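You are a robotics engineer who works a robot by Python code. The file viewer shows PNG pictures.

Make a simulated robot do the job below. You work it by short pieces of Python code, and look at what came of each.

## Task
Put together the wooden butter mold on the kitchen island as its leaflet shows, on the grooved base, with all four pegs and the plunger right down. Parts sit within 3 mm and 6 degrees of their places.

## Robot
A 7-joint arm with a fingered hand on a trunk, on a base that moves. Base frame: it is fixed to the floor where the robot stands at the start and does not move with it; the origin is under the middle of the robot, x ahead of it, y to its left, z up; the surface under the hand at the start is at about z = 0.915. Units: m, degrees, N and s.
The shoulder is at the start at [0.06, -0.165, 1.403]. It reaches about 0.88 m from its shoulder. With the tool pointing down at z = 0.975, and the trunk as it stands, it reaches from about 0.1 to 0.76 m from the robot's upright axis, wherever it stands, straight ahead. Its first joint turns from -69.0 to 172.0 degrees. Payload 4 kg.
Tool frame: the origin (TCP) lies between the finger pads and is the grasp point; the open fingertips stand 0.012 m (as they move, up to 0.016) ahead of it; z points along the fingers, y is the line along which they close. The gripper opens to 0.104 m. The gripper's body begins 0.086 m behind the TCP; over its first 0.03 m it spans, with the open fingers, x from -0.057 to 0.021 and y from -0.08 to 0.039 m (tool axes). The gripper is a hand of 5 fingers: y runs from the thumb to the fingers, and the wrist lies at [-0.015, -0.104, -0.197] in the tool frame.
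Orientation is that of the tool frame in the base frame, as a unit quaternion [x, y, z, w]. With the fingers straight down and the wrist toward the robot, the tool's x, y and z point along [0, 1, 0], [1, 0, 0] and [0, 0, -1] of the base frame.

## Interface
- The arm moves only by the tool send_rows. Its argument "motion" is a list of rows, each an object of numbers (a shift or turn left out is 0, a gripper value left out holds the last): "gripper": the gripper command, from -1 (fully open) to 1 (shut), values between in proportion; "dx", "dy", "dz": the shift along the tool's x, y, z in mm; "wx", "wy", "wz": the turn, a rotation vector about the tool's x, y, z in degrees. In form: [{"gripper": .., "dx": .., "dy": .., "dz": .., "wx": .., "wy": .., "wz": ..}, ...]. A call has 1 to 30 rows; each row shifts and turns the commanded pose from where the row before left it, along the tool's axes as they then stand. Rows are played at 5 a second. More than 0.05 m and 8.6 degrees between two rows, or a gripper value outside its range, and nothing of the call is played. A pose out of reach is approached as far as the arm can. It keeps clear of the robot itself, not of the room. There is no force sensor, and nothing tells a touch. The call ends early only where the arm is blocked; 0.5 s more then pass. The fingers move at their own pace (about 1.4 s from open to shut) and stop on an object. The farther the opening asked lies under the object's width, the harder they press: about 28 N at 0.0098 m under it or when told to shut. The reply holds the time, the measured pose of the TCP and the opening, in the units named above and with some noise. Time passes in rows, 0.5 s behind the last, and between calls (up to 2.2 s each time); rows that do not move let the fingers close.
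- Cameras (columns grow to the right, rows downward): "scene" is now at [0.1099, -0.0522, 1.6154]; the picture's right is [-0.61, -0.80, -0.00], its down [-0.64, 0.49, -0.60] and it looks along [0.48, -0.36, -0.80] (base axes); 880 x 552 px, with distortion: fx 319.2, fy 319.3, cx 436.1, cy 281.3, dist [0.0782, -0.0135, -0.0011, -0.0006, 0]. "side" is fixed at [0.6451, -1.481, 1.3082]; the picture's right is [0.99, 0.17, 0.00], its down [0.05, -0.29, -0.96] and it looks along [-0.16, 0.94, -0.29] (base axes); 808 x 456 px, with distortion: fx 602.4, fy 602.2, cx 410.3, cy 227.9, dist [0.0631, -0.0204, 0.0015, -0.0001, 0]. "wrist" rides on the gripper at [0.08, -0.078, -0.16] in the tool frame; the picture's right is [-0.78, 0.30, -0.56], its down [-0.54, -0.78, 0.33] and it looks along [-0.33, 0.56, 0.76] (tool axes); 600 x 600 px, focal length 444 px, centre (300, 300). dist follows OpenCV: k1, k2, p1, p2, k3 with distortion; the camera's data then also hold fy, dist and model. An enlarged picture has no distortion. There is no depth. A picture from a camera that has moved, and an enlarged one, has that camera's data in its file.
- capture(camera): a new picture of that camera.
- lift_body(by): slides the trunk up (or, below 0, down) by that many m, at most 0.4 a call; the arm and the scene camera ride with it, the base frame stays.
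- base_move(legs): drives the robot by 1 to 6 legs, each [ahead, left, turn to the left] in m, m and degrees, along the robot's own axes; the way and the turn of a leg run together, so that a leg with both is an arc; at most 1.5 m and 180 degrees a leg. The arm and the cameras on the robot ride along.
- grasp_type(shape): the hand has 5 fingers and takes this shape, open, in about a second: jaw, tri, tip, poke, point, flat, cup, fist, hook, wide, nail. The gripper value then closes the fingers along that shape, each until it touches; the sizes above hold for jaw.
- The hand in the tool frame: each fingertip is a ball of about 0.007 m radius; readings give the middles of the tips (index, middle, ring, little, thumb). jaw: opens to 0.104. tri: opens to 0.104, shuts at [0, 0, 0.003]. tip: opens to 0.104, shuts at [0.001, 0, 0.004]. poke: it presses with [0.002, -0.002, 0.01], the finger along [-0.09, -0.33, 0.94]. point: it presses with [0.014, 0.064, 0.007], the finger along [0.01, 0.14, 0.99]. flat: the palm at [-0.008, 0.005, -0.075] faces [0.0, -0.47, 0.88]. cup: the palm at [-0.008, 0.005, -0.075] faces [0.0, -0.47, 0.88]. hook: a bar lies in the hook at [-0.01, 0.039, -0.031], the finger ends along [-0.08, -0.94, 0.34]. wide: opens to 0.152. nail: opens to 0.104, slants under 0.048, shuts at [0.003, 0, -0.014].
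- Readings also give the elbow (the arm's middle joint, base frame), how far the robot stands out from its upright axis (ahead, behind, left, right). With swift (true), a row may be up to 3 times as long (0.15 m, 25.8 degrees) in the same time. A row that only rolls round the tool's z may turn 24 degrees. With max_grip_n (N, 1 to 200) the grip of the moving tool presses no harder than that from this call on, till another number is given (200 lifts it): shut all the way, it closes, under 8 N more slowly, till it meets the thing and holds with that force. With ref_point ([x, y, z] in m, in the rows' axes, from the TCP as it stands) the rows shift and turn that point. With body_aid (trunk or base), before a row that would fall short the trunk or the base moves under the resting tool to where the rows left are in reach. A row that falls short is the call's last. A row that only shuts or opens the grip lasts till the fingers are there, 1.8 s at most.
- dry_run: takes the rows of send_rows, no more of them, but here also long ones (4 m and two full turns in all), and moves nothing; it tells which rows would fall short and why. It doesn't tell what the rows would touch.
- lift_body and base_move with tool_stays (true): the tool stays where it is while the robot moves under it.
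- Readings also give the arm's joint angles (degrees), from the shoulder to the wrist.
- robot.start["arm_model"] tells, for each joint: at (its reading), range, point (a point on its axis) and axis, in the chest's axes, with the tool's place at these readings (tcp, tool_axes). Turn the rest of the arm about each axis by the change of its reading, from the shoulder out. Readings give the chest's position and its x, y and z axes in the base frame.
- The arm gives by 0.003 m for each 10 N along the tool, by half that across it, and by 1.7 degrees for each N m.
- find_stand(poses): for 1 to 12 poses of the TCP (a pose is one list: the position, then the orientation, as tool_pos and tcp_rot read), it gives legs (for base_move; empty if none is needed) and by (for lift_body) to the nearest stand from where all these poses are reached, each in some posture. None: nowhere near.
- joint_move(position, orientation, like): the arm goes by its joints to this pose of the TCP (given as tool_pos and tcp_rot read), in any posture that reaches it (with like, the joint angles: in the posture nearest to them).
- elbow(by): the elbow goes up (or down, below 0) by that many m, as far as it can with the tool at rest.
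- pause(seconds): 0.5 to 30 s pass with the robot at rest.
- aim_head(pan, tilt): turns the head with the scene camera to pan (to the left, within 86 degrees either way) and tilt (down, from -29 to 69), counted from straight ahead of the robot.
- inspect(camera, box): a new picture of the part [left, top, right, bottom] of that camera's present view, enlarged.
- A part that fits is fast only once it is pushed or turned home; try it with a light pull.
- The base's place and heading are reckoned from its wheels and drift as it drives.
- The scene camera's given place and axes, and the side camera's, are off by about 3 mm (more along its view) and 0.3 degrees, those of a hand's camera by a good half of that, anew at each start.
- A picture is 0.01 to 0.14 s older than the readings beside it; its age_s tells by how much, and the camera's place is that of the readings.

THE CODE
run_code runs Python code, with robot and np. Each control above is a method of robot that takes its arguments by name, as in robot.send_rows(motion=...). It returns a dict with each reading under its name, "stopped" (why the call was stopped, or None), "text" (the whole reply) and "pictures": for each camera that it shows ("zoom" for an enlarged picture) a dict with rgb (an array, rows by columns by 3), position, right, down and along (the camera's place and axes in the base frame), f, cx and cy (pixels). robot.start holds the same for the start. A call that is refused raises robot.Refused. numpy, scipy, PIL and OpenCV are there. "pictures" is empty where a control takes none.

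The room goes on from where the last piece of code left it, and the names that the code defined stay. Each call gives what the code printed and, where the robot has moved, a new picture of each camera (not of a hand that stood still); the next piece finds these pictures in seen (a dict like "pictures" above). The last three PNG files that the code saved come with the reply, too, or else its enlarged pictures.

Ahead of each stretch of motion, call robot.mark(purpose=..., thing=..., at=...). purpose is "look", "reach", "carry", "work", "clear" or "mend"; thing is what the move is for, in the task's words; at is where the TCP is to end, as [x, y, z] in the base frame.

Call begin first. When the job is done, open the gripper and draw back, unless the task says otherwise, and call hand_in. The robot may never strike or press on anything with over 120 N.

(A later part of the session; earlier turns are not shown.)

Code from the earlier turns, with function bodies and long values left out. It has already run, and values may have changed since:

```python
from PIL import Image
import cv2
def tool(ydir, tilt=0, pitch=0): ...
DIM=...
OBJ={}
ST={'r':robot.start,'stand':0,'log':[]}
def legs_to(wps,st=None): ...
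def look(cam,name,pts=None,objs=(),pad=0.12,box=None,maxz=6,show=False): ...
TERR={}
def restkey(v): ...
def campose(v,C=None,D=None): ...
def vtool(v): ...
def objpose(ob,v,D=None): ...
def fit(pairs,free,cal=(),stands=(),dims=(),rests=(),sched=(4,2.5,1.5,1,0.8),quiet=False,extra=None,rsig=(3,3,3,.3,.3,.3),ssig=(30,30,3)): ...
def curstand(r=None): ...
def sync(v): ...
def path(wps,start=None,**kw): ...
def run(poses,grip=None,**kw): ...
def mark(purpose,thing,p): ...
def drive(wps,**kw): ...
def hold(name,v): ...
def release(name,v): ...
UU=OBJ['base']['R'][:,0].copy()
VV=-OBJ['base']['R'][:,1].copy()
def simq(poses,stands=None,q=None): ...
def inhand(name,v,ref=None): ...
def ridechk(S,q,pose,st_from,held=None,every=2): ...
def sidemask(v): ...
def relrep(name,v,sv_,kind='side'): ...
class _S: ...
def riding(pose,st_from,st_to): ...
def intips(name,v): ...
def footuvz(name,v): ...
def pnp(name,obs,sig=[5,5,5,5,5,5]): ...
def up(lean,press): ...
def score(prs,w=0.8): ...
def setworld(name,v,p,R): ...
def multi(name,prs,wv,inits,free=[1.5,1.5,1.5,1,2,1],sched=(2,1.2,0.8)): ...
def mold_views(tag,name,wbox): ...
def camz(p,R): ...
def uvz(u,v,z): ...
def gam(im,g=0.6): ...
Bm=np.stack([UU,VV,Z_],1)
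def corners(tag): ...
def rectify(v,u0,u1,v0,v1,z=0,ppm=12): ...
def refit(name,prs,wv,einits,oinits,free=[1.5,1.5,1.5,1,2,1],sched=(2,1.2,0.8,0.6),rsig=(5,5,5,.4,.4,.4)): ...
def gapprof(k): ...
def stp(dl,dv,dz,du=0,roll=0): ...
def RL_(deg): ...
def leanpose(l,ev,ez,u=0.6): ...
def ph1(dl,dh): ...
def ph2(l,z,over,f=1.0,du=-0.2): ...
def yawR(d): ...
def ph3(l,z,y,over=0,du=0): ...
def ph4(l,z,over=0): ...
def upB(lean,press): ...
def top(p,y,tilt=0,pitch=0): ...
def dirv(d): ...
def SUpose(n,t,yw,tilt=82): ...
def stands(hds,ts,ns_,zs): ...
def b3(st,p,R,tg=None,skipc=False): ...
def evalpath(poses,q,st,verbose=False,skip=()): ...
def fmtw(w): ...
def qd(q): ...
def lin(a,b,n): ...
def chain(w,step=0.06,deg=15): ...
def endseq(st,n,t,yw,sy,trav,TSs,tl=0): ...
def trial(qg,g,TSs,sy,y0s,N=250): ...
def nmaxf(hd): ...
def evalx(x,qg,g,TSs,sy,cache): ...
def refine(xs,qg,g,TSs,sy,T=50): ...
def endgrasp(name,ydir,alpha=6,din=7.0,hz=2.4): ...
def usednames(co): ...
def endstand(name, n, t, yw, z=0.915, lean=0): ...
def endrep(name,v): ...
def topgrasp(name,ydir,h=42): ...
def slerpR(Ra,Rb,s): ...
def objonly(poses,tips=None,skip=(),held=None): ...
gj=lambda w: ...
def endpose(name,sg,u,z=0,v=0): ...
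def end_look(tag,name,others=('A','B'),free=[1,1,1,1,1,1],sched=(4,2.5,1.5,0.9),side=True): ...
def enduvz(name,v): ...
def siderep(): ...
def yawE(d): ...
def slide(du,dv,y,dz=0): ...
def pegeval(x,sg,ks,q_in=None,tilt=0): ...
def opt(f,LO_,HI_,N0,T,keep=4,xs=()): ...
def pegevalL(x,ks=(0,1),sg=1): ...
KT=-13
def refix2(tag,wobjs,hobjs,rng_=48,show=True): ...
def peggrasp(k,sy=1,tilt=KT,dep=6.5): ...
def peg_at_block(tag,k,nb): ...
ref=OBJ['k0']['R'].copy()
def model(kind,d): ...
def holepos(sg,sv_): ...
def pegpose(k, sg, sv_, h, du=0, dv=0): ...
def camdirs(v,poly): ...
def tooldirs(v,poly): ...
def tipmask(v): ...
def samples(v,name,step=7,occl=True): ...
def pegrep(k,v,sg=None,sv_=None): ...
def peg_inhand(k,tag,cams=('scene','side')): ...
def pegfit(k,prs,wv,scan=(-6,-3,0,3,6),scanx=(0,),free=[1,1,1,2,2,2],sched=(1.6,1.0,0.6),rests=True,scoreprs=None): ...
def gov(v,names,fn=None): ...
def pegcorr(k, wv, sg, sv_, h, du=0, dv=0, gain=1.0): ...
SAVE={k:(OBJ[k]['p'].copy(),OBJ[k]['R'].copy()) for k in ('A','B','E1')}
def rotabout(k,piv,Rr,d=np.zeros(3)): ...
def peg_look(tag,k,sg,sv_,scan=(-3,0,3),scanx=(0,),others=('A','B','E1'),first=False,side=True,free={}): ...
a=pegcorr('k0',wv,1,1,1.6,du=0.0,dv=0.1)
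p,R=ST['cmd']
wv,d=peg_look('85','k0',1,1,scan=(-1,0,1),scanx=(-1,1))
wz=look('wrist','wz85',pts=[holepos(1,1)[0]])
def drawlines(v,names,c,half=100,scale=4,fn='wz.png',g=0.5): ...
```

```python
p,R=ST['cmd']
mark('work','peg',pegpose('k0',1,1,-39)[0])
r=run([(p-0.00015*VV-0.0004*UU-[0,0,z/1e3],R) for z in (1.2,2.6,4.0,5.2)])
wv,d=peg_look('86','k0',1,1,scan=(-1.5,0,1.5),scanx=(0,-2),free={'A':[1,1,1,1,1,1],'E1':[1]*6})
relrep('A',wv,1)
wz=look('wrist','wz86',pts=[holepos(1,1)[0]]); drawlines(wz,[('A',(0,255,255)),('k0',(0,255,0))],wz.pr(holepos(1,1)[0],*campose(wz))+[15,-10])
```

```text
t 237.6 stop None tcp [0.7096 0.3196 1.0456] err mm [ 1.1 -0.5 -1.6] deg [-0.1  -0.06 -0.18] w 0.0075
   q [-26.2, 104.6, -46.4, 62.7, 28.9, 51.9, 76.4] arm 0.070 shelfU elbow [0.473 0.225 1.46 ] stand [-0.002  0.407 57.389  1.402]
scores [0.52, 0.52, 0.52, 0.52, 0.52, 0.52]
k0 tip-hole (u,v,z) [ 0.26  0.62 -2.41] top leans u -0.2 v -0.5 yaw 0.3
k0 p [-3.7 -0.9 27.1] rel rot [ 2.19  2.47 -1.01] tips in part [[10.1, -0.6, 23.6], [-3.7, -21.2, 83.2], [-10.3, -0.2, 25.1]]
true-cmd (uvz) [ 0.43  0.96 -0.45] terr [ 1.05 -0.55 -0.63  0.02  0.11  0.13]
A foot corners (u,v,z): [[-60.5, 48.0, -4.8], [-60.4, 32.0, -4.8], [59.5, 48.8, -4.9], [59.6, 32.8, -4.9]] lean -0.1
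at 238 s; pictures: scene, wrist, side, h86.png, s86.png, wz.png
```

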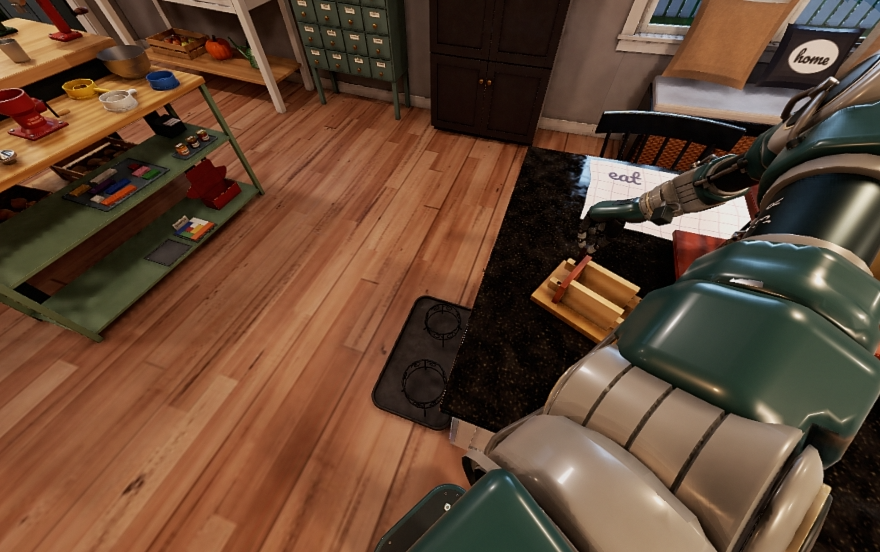

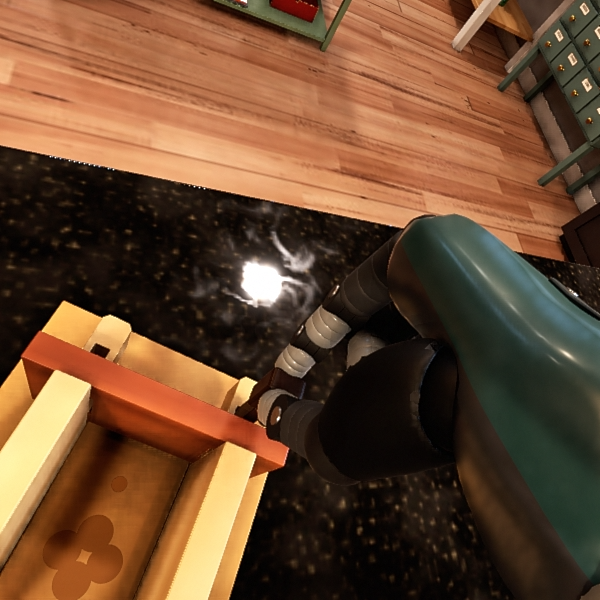

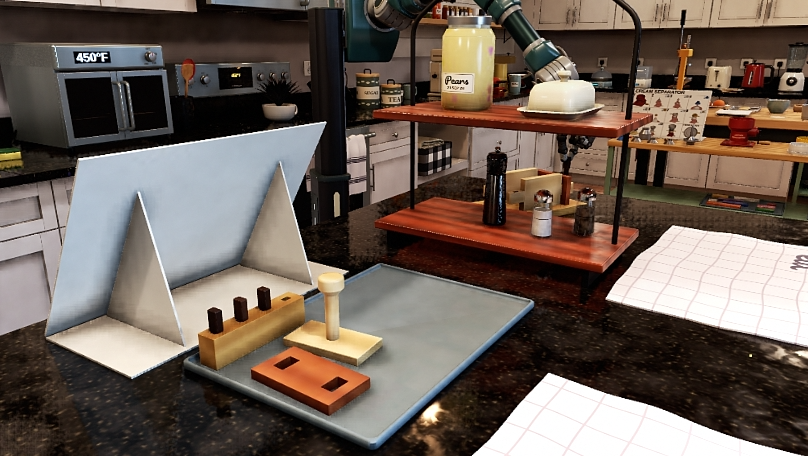

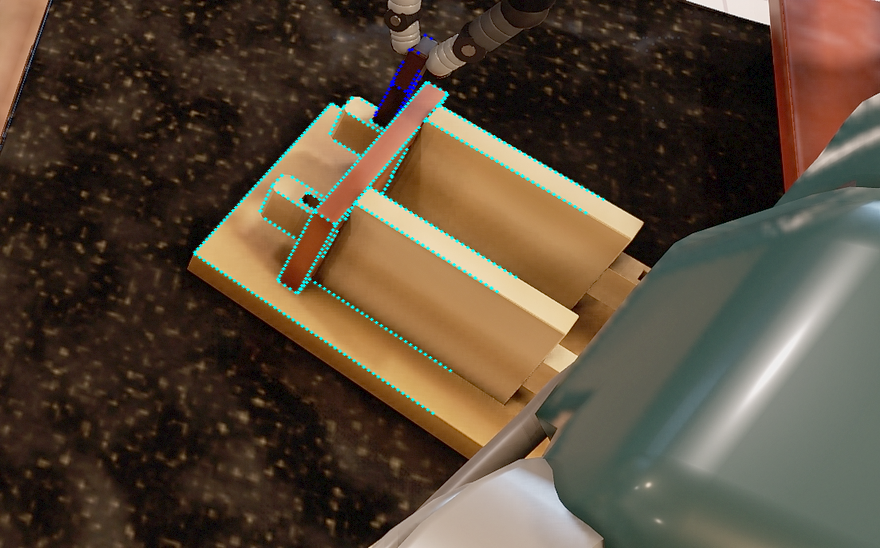

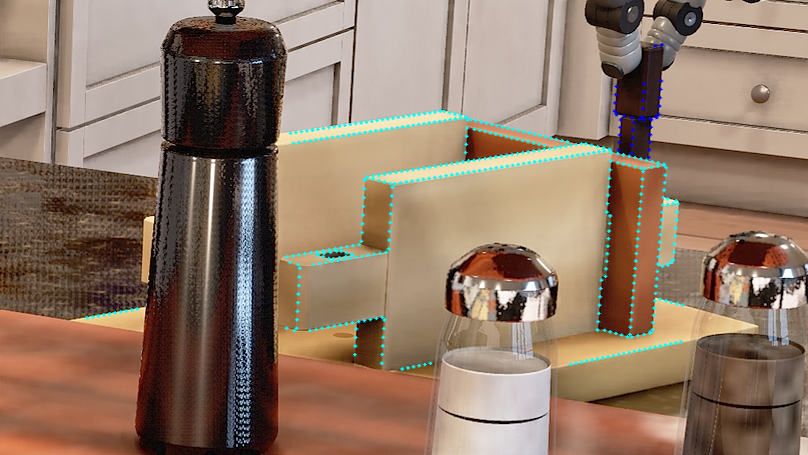

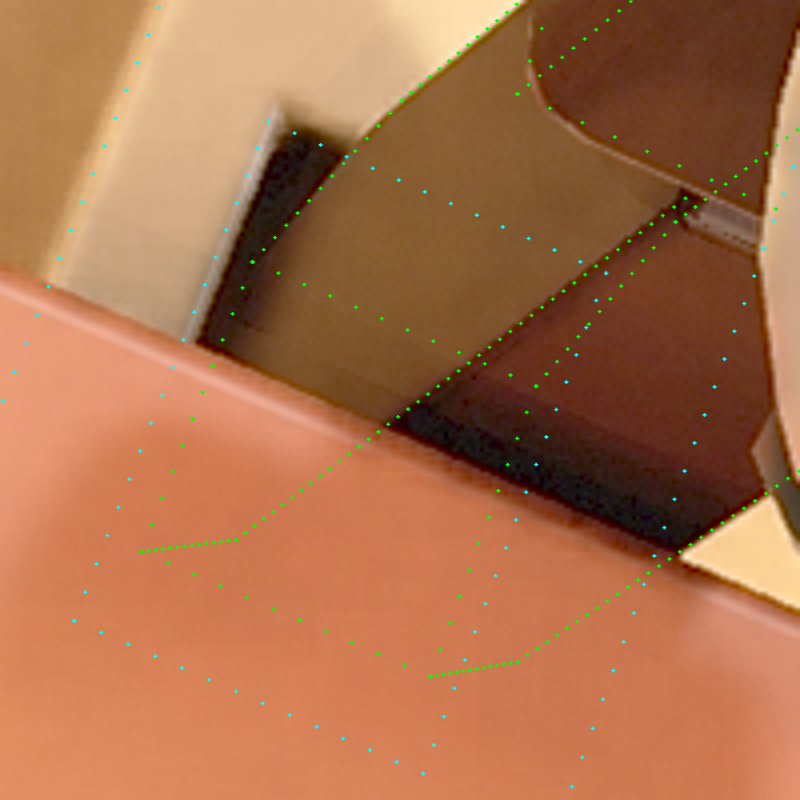

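```python
p,R=ST['cmd']
r=run([(p-0.0002*VV-0.0002*UU-[0,0,z/1e3],R) for z in (2,5,8.5,11.5,13.5)])
wv,d=peg_look('87','k0',1,1,scan=(0,),free={'A':[1,1,1,1,1,1],'E1':[1]*6}); relrep('A',wv,1)
assert d[2]<-14 and abs(OBJ['A']['R'][2,0])<0.006
p,R=ST['cmd']; rest=-33-d[2]
r=run([(p-(d[0]-0.1)/1e3*UU*0.5-(d[1]-0.3)/1e3*VV*0.5+[0,0,rest*s/1e3],R) for s in (0.13,0.37,0.63,0.87,1)])
wv,d=peg_look('88','k0',1,1,scan=(0,),free={'A':[1,1,1,1,1,1],'E1':[1]*6}); relrep('A',wv,1)
```

```text
t 238.9 stop None tcp [0.7084 0.3187 1.0316] err mm [ 0.2 -1.3 -2.1] deg [-0.13 -0.01 -0.2 ] w 0.0075
   q [-27.6, 102.4, -43.5, 61.4, 26.7, 51.2, 77.0] arm 0.065 shelfU elbow [0.473 0.221 1.448] stand [-0.002  0.407 57.388  1.402]
scores [0.33]
k0 tip-hole (u,v,z) [  0.63   0.36 -15.79] top leans u -0.4 v -0.3 yaw 0.6
k0 p [-3.9 -0.5 27.2] rel rot [ 2.04  2.67 -1.4 ] tips in part [[9.8, -0.5, 23.7], [-3.9, -20.7, 83.5], [-10.6, 0.0, 25.3]]
true-cmd (uvz) [ 0.37  0.97 -0.18] terr [1.86 0.14 0.14 0.09 0.08 0.14]
A foot corners (u,v,z): [[-60.6, 48.0, -4.7], [-60.5, 32.0, -4.8], [59.4, 48.8, -4.9], [59.5, 32.8, -4.9]] lean -0.1
t 241.0 stop None tcp [0.7092 0.3183 1.0163] err mm [ 1.1 -1.5 -0.2] deg [-0.02 -0.11 -0.23] w 0.0076
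   q [-29.4, 99.2, -39.2, 59.5, 22.9, 50.2, 78.0] arm 0.060 shelfU elbow [0.472 0.214 1.43 ] stand [-0.002  0.407 57.39   1.402]
scores [0.52]
k0 tip-hole (u,v,z) [  0.54   0.17 -32.89] top leans u -0.9 v -0.4 yaw 0.4
k0 p [-3.7 -0.2 27.3] rel rot [ 1.64  2.58 -1.46] tips in part [[10.4, 1.1, 23.8], [-3.6, -21.1, 83.5], [-9.3, -0.6, 24.4]]
true-cmd (uvz) [-0.24  0.73 -0.05] terr [ 0.5  -0.09 -1.58  0.01  0.15  0.1 ]
A foot corners (u,v,z): [[-60.7, 48.1, -4.8], [-60.6, 32.1, -4.9], [59.3, 48.7, -4.9], [59.4, 32.7, -5.0]] lean -0.2
at 241 s; pictures: scene, wrist, side, w88.png, h88.png, s88.png
```

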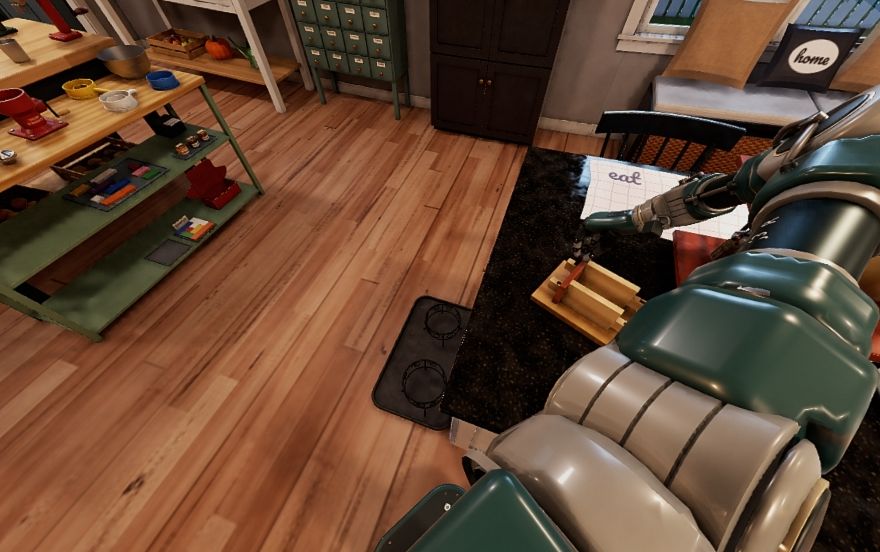

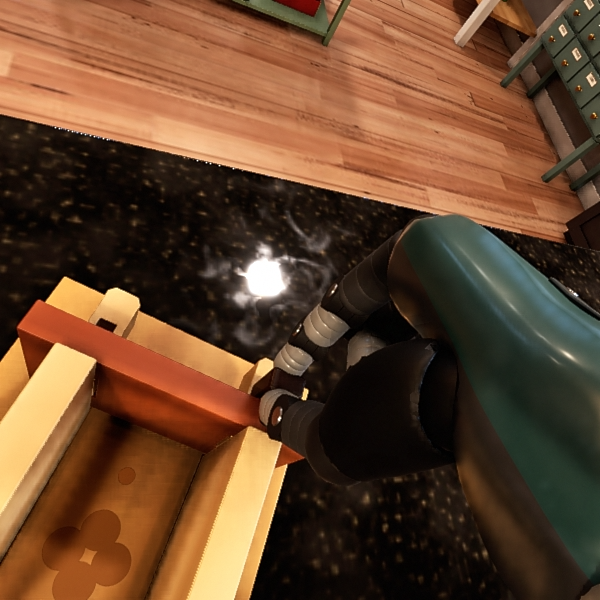

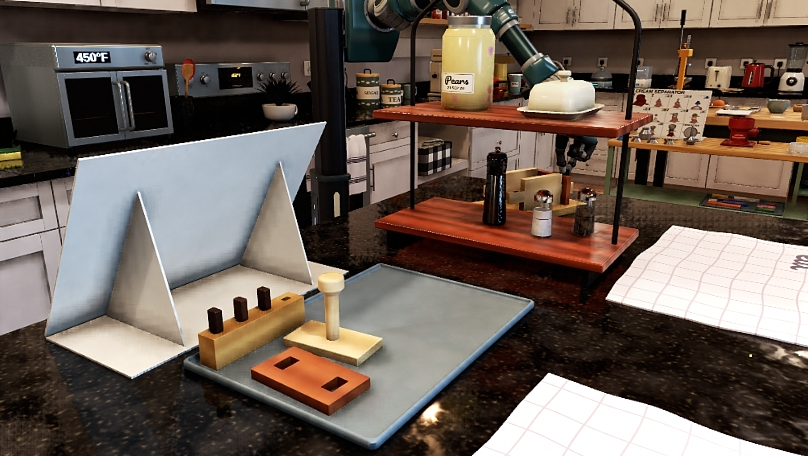

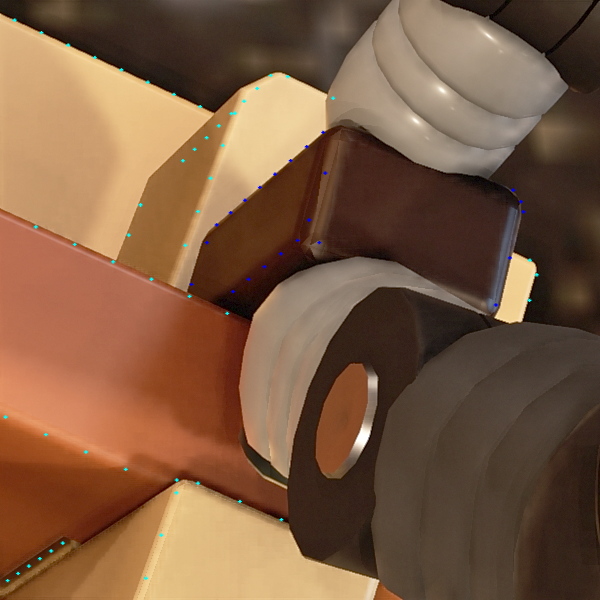

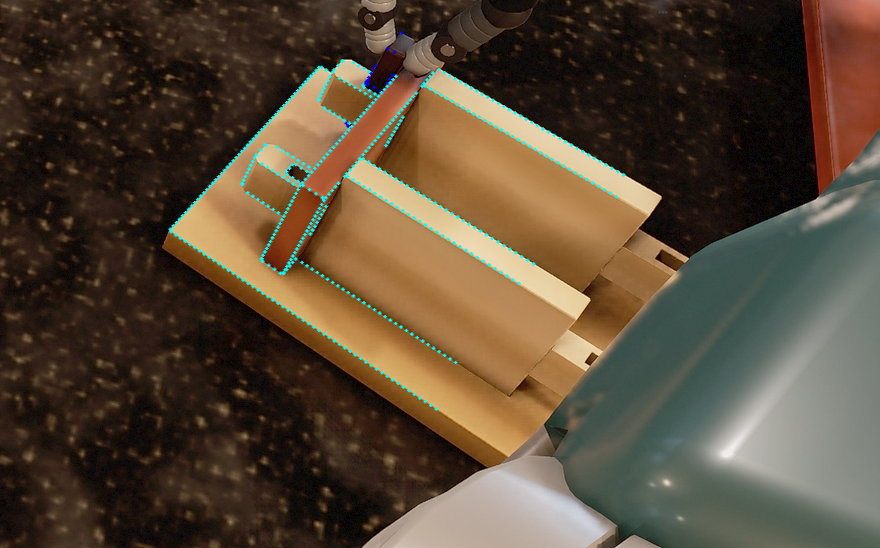

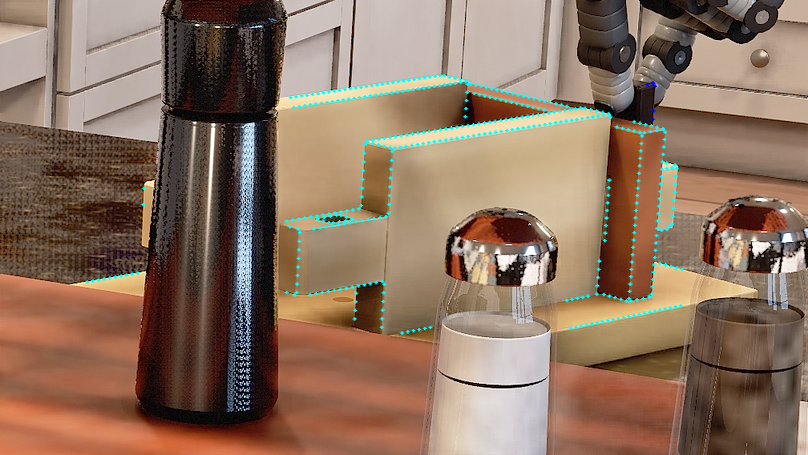

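```python
p,R=ST['cmd']; release('k0',wv)
mark('clear','peg',p+[0,0,0.002])
r=run([(p+[0,0,0.0005]+0.0005*UU,R)],gj(0.0155))
def peg_static(tag,k,sg,sv_,others=('A','B','E1'),drops=(0,3,6.8)):
    H,_=holepos(sg,sv_)
    wv=look('wrist','w'+tag,objs=[k],pad=0.5); wb=look('wrist','wb'+tag,box=[0,200,400,600]); hv=look('scene','h'+tag,objs=['base',k]); sv=sidemask(look('side','s'+tag,objs=[k,'base'])); vs=[wb,hv,sv]
    fit([(v,o) for v in vs+[wv] for o in ('base',*others)],{},rests=[wv],stands=[ST['stand']],sched=(2.5,1.3,0.8),ssig=(1,1,0.1),rsig=(4,4,4,.4,.4,.4),quiet=True)
    o=OBJ[k];p0,R0=o['p'].copy(),o['R'].copy();res=[]; prs=[(v,k) for v in (wv,hv,sv)]
    for dz in drops:
        o['p'],o['R']=p0-[0,0,dz/1e3],R0.copy(); fit(prs,{k:[.7,.7,1.5,1.5,1.5,2]},sched=(1.6,1,0.6),quiet=True); res.append((score(prs),o['p'].copy(),o['R'].copy()))
    b=max(res,key=lambda a:a[0]); o['p'],o['R']=b[1:]; print('scores',[round(float(a[0]),2) for a in res]); pegrep(k,wv,sg,sv_); print('head bottom over tenon %.1f'%((o['p']-H)[2]*1e3))
    for v in (wv,hv,sv): gov(v,[k,'base',*others])
    return wv
wv=peg_static('89','k0',1,1)
```

```text
t 242.3 stop None tcp [0.7085 0.3201 1.0158] err mm [ 0.2 -0.1 -1.2] deg [-0.05 -0.17 -0.16] w 0.0146
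   q [-29.3, 99.3, -39.2, 59.7, 22.9, 50.1, 78.1] arm 0.061 shelfU elbow [0.472 0.214 1.431] stand [-0.002  0.407 57.384  1.402]
scores [0.34, 0.35, 0.52]
k0 tip-hole (u,v,z) [  0.23   0.26 -39.55] top leans u -0.5 v -0.0 yaw 0.3
head bottom over tenon 0.2
at 242 s; pictures: scene, wrist, side, w89.png, h89.png, s89.png
```

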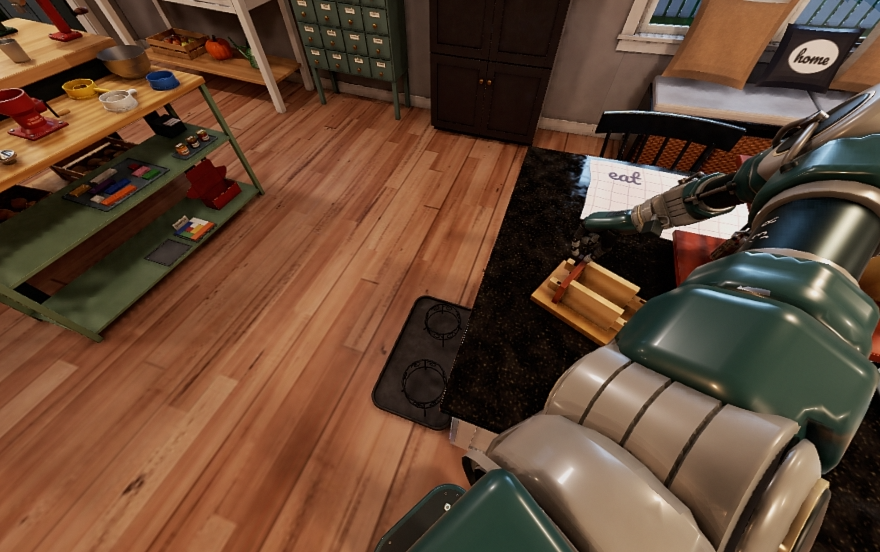

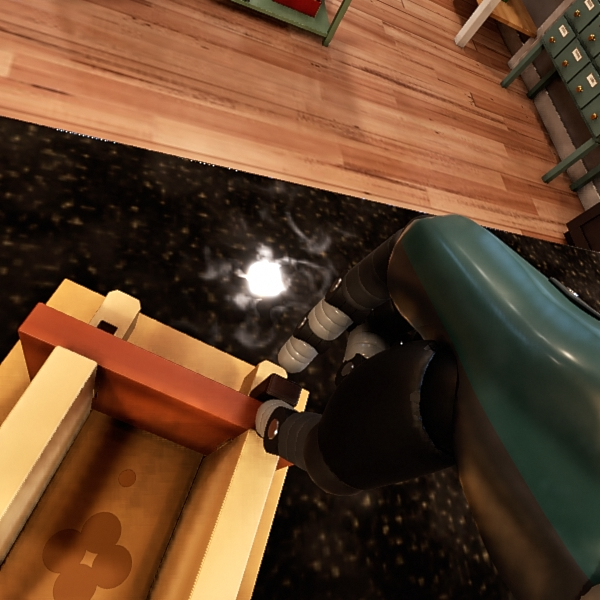

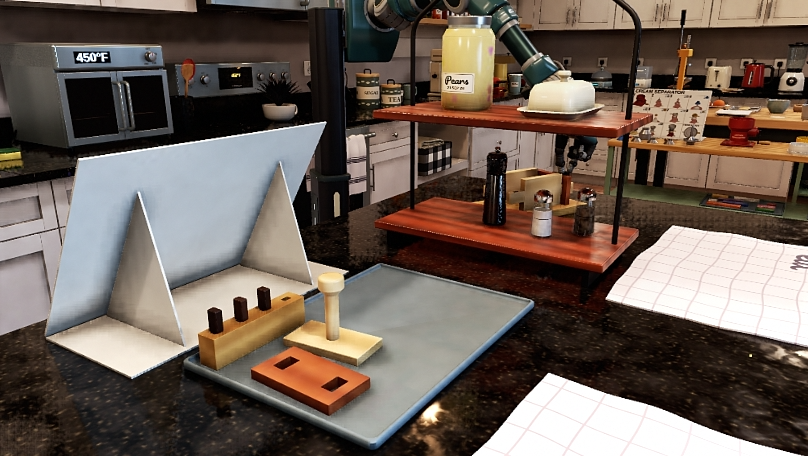

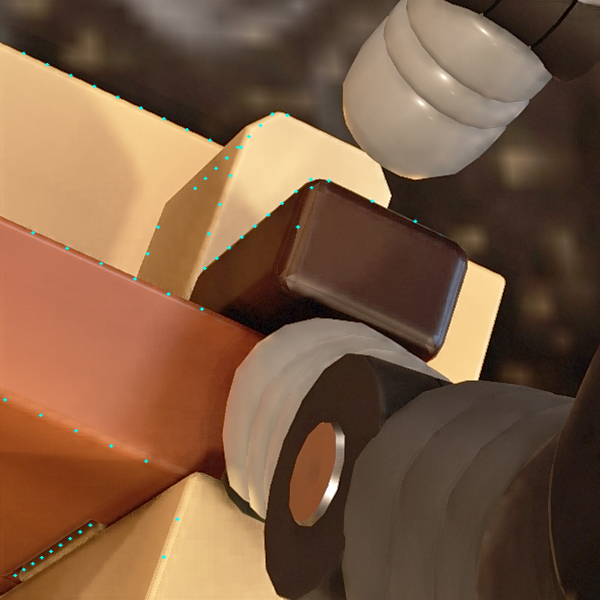

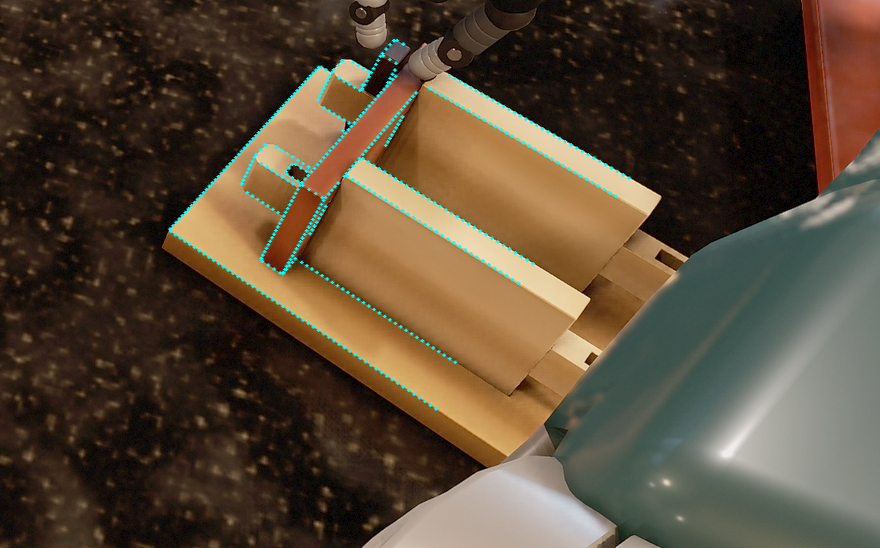

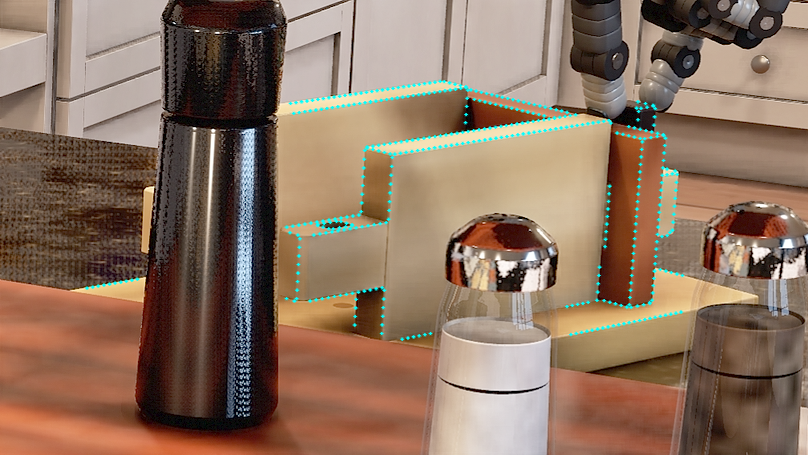

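```python
sync(wv); p0,R0_=ST['cmd']; stc=curstand(); KST=(-0.025,-0.48,58,1.403); ktrav=(np.array([0.67,-0.51,1.30]),tool(dirv(88),KT)); e=riding(ktrav,KST,stc)
Pw=path([(p0+[0,0,0.035]+0.003*UU,R0_),e],v=0.045,w=7); qT=simq(Pw); print(qd(qT)); objonly(Pw)
BK=[(-0.37,0.18,58),(-0.37,-0.27,58),KST[:3]]; L,S=legs_to(BK); ridechk(S,qT,e,stc,every=3)
mark('clear','peg',e[0])
r=run(Pw,[gj(a) for a in np.interp(np.arange(len(Pw)),[0,1,4],[0.0155,0.0155,0.023])])
mark('reach','peg',OBJ['k1']['p']+[0,0,0.025])
r=drive(BK)
wv=refix2('90',['P','k1'],['base','B'])
```

```text
sync [0.7083 0.3202 1.0168] terr [ 0.85 -0.97 -0.75  0.14  0.19  0.08]
[-21 130 -51  59  26  84  83]
k015 k052 k097 k0141 k0185 k0229 k0262 k0278
arm frame212 frame151 frame102 frame99 frame86 frame166 leaflet269 leaflet250 leaflet249 leaflet282
0:frame208 1:frame187 2:frame165 3:frame147 4:frame137 5:frame117 6:frame98 7:frame85 8:frame84 9:frame95 10:frame79 11:frame76 12:frame80 13:frame86 14:frame85 15:frame95 16:frame119 17:frame152 18:frame189 19:leaflet203 20:leaflet174 21:leaflet148 22:leaflet126 23:leaflet110 24:leaflet103 25:leaflet107 26:leaflet120 27:leaflet139 28:leaflet163 29:leaflet190
foot 0.306
t 245.0 stop None tcp [0.6935 0.3674 1.2971] err mm [ 0.9 -1.7 -1.4] deg [-0.12  0.26 -0.09] w 0.0214
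   q [-20.0, 131.0, -53.1, 61.5, 26.8, 83.5, 82.2] arm 0.233 frame elbow [0.439 0.293 1.595] stand [-0.002  0.407 57.379  1.401]
legs [[-0.3882, 0.1899, 0.62], [-0.3816, -0.2385, 0.0], [0.0047, -0.4039, 0.0]]
t 253.6 stop None tcp [ 0.6773 -0.4876  1.2988] err mm [0. 0. 0.] deg [0. 0. 0.] w 0.0216
   q [-20.3, 131.1, -53.0, 61.4, 27.0, 83.8, 81.9] arm 0.312 leaflet elbow [ 0.428 -0.566  1.595] stand [-0.017 -0.469 59.279  1.4  ]
w90/P:132,0.19 w90/k1:25,0.30 h90/base:146,0.17 h90/B:124,0.35
sync [ 0.6718 -0.5025  1.298 ] terr [-1.25 -0.33 -0.8  -0.    0.1  -0.17]
drift change [-3.95 -6.25 -0.68] [-0.021 -0.475 58.596  1.4  ]
at 254 s; pictures: scene, wrist, side, o1.png, o2.png
```

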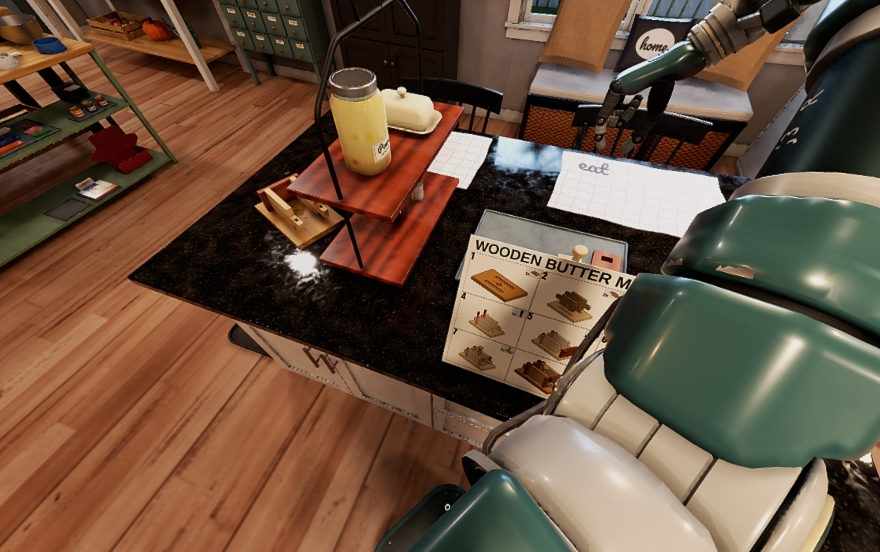

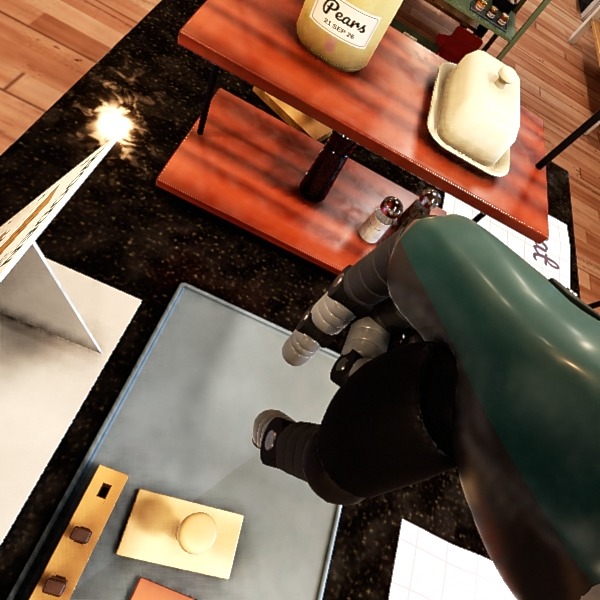

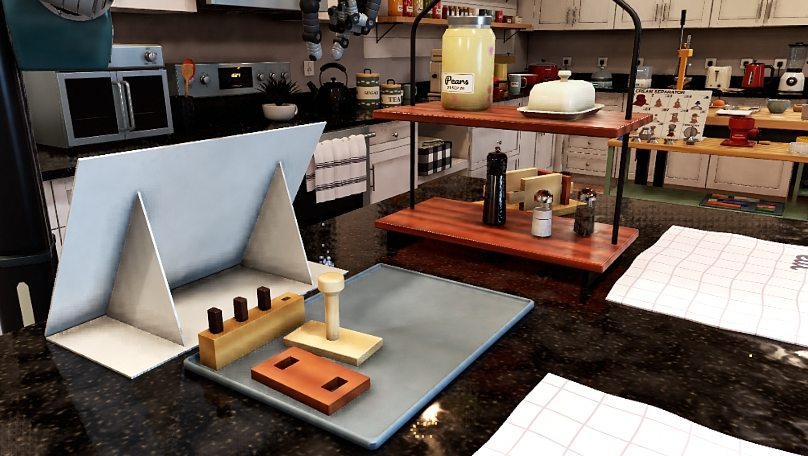

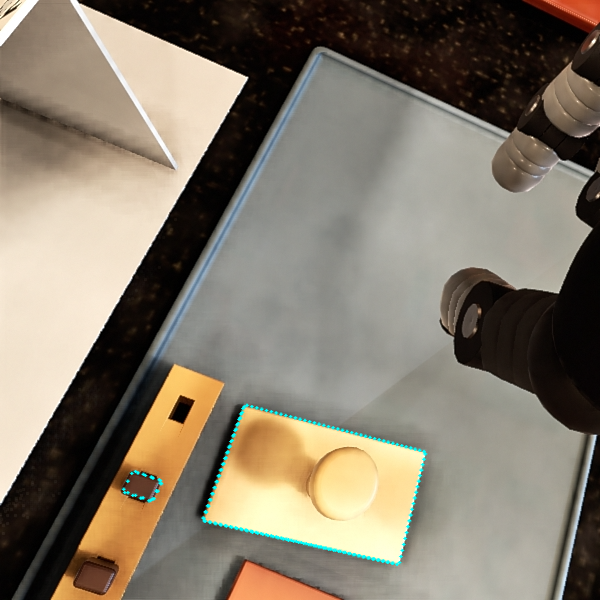

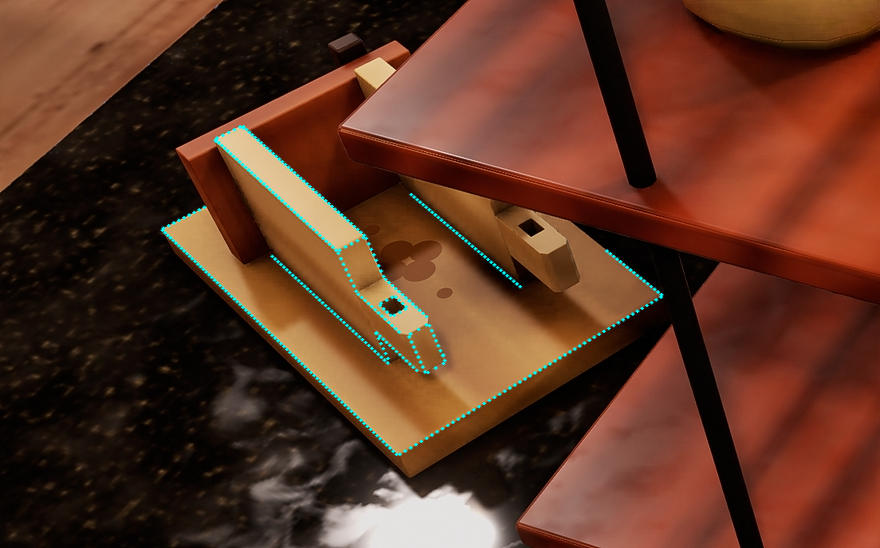

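```python
def peg_reach(k,nb,tag,sy=1,tilt=KT,dep=8.0,via=[0.03,0.005,0.16]):
    g=peggrasp(k,sy,tilt,dep); pre=(g[0]+[0,0,0.024],g[1])
    Pk=path([(g[0]+via,g[1]),pre],v=0.045,w=7); w_=evalpath(Pk+[g],np.radians(ST['r']['joint angles']),curstand())[1]; print(fmtw(w_)); m=objonly(Pk+[g])
    assert w_['hand']>0.02 and w_['arm']>0.025 and w_['e']<0.001 and m>0.003
    mark('reach','peg',g[0]); run(Pk,gj(0.023))
    wv=look('wrist','w'+tag,objs=[k]+nb[:1],pad=0.5); wp=look('wrist','wp'+tag,objs=['P']); prs=[(wv,a) for a in [k]+nb]+[(wp,'P')]
    fit(prs,{},rests=[wv],sched=(4,2.5,1.5,1),rsig=(4,4,4,.4,.4,.4)); sync(wv); gov(wv,[k]+nb,'o0.png')
    g=peggrasp(k,sy,tilt,dep); assert np.linalg.norm((g[0]-ST['cmd'][0])[:2])<0.006
    run(path([g],v=0.012,w=3))
    return peg_at_block(tag+'b',k,nb)
wv=peg_reach('k1',['k2','k3'],'91')
```

```text
e 0.000 arm 0.080 jm 18.256 selfc 0.224 hand 0.043
P250 P221 P186 P150 P114 P83 k154 k125 k113 k25
t 255.8 stop None tcp [ 0.6134 -0.5782  1.0144] err mm [ 0.9 -0.4  0.5] deg [ 0.1   0.13 -0.28] w 0.0216
   q [-24.1, 101.2, -49.2, 64.7, 16.2, 61.6, 63.0] arm 0.094 leaflet elbow [ 0.455 -0.658  1.444] stand [-0.021 -0.475 58.596  1.402]
w91/k1:32,0.28 w91/k2:39,0.21 wp91/P:10,0.27
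sync [ 0.6134 -0.5778  1.0144] terr [-1.91  0.26 -0.66  0.03  0.26  0.32]
t 257.6 stop None tcp [ 0.6143 -0.5783  0.9887] err mm [ 1.8 -0.4 -1.2] deg [-0.13 -0.27  0.11] w 0.0216
   q [-24.8, 96.9, -45.2, 62.2, 11.3, 59.9, 64.5] arm 0.081 leaflet elbow [ 0.453 -0.667  1.421] stand [-0.021 -0.475 58.596  1.402]
w91b/k1:34,0.31 wp91b/P:13,0.20 w91b/k2:40,0.20
true-cmd [ 1.2 -0.2  0.2] tips in peg [[17.9, -1.1, 21.1], [-19.7, -1.9, 22.2]]
at 258 s; pictures: scene, wrist, side, o0.png, o1.png, o2.png
```

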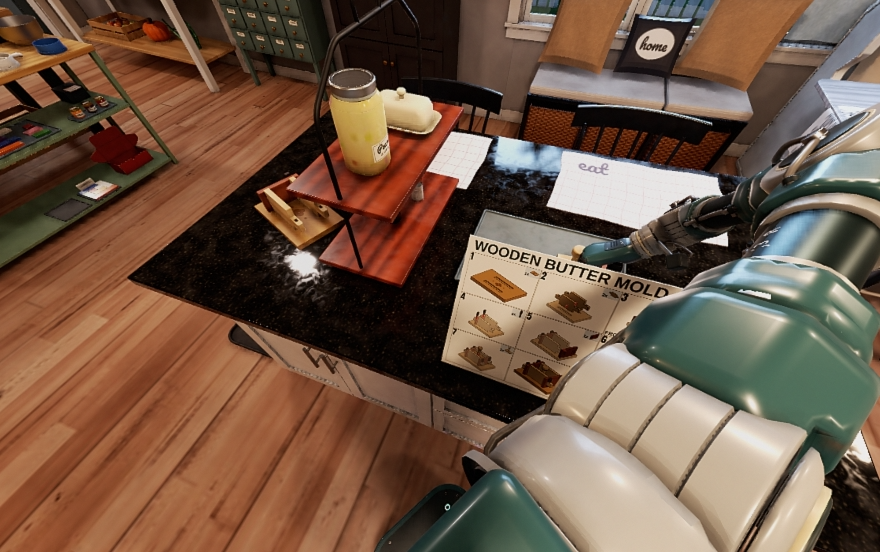

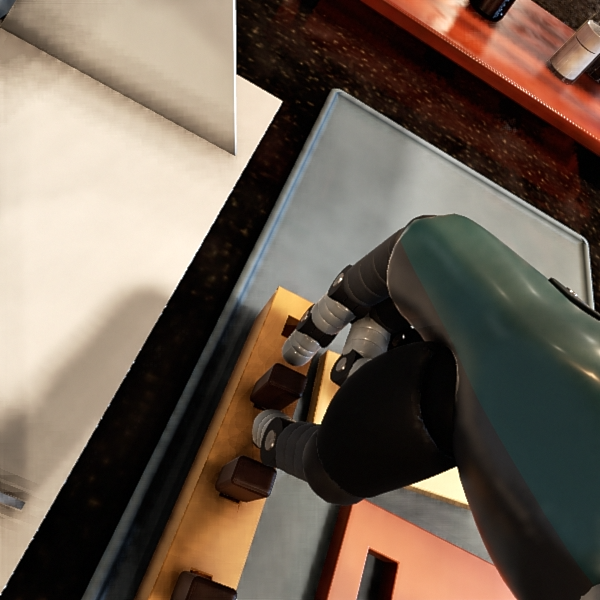

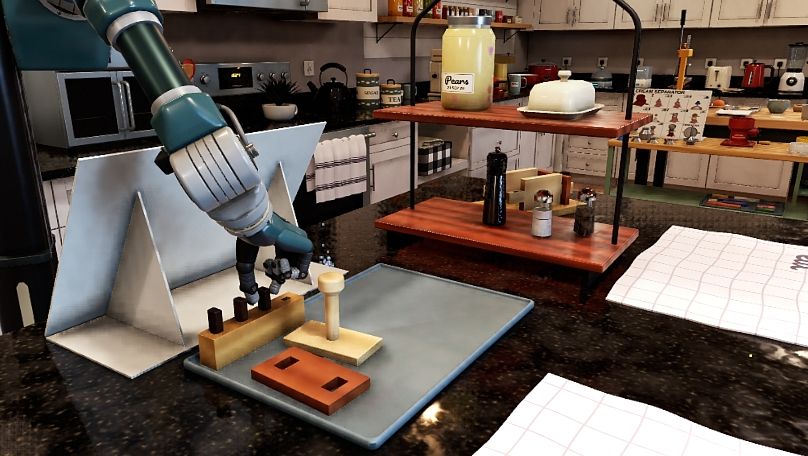

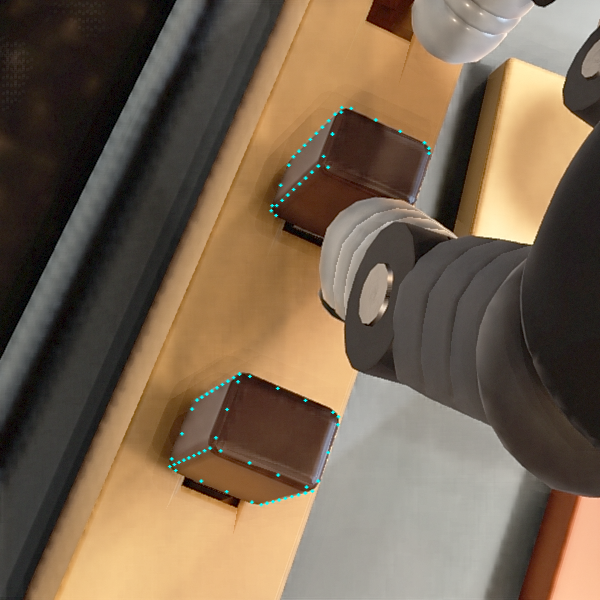

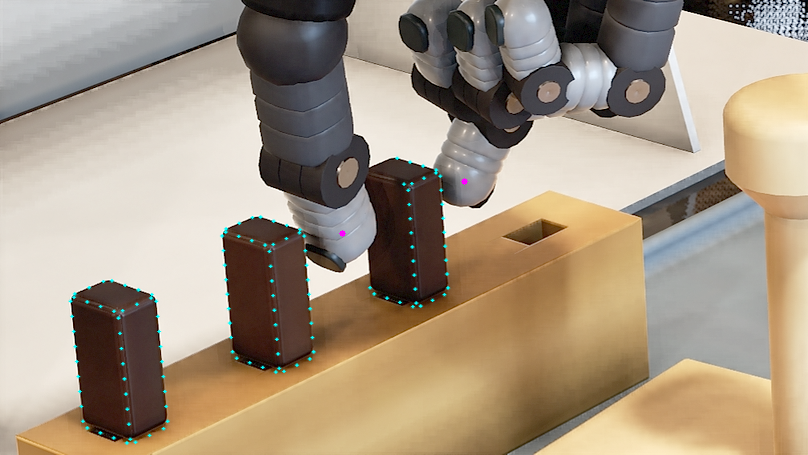

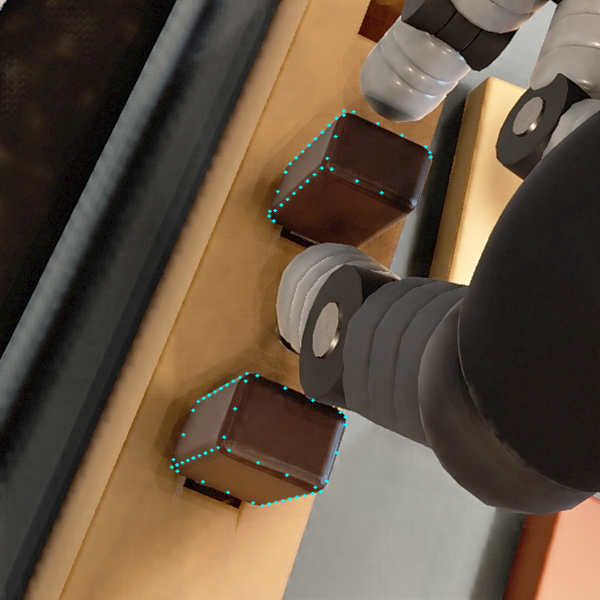

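```python
def peg_take(k,nb,tag,adj,trav,via=[0.028,0.005,0.145]):
    global ref
    p,R=ST['cmd']; p1=p+np.array(adj)/1e3
    run([(p1,R),(p1,R)],[gj(0.014),1.0],max_grip_n=12)
    wv=look('wrist','w'+tag,objs=[k]+nb[:1],pad=0.5); wp=look('wrist','wp'+tag,objs=['P'])
    fit([(wv,k),(wp,'P')]+[(wv,a) for a in nb],{k:[1,1,0.3,2,2,2]},rests=[wv],sched=(2,1.3,0.9),rsig=(4,4,4,.4,.4,.4))
    hold(k,wv); ref=OBJ[k]['R'].copy(); inhand(k,wv,ref); OBJ[k]['kind']='pegfull'
    up1=[(p1+[0,0,z/1e3],R) for z in (4,12,22,33,46)]
    Pl=up1+path([(p1+via,R),trav],start=up1[-1],v=0.045,w=7,ease=False)
    w_=evalpath(Pl,np.radians(ST['r']['joint angles']),curstand())[1]; print(fmtw(w_)); assert w_['hand']>0.02 and w_['e']<0.001
    mark('carry','peg',trav[0]); run(Pl)
    wv=tipmask(look('wrist','w'+tag+'b',objs=[k],pad=0.4)); sv=look('side','s'+tag+'b',objs=[k],pad=0.5)
    pegfit(k,[(wv,k)],wv,scan=(-3,0,3),scanx=(0,3),rests=False); inhand(k,wv,ref); gov(wv,[k]); return wv
wv=peg_take('k1',['k2','k3'],'92',[-1.0,0.8,0],ktrav)
```

```text
t 259.3 stop None tcp [ 0.6122 -0.5779  0.9895] err mm [ 0.7 -0.8 -0.4] deg [-0.01 -0.18  0.2 ] w 0.0077
   q [-24.7, 97.0, -45.4, 62.5, 11.6, 59.8, 64.3] arm 0.081 leaflet elbow [ 0.453 -0.667  1.421] stand [-0.021 -0.475 58.596  1.402]
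w92/k1:14,0.29 wp92/P:2,0.44 w92/k2:40,0.14
k1 p [-4.  -1.  25.3] rel rot [0. 0. 0.] tips in part [[9.2, 0.0, 22.3], [-3.2, -22.1, 74.5], [-11.1, -1.1, 22.5]]
e 0.000 arm 0.082 jm 16.906 selfc 0.220 hand 0.042
t 262.8 stop None tcp [ 0.67   -0.5086  1.2997] err mm [-0.   1.4 -0.3] deg [0.06 0.05 0.51] w 0.0068
   q [-18.5, 131.6, -54.8, 62.9, 27.1, 83.3, 81.3] arm 0.317 leaflet elbow [ 0.418 -0.582  1.6  ] stand [-0.021 -0.475 58.596  1.401]
scores [0.49, 0.24, 0.51, 0.69, 0.24, 0.71]
k1 p [-3.3 -2.4 25.2] rel rot [ 4.42  0.24 -0.64] tips in part [[10.2, -0.2, 22.1], [-6.3, -23.1, 81.3], [-10.1, -0.9, 22.9]]
at 263 s; pictures: scene, wrist, side, w92b.png
```

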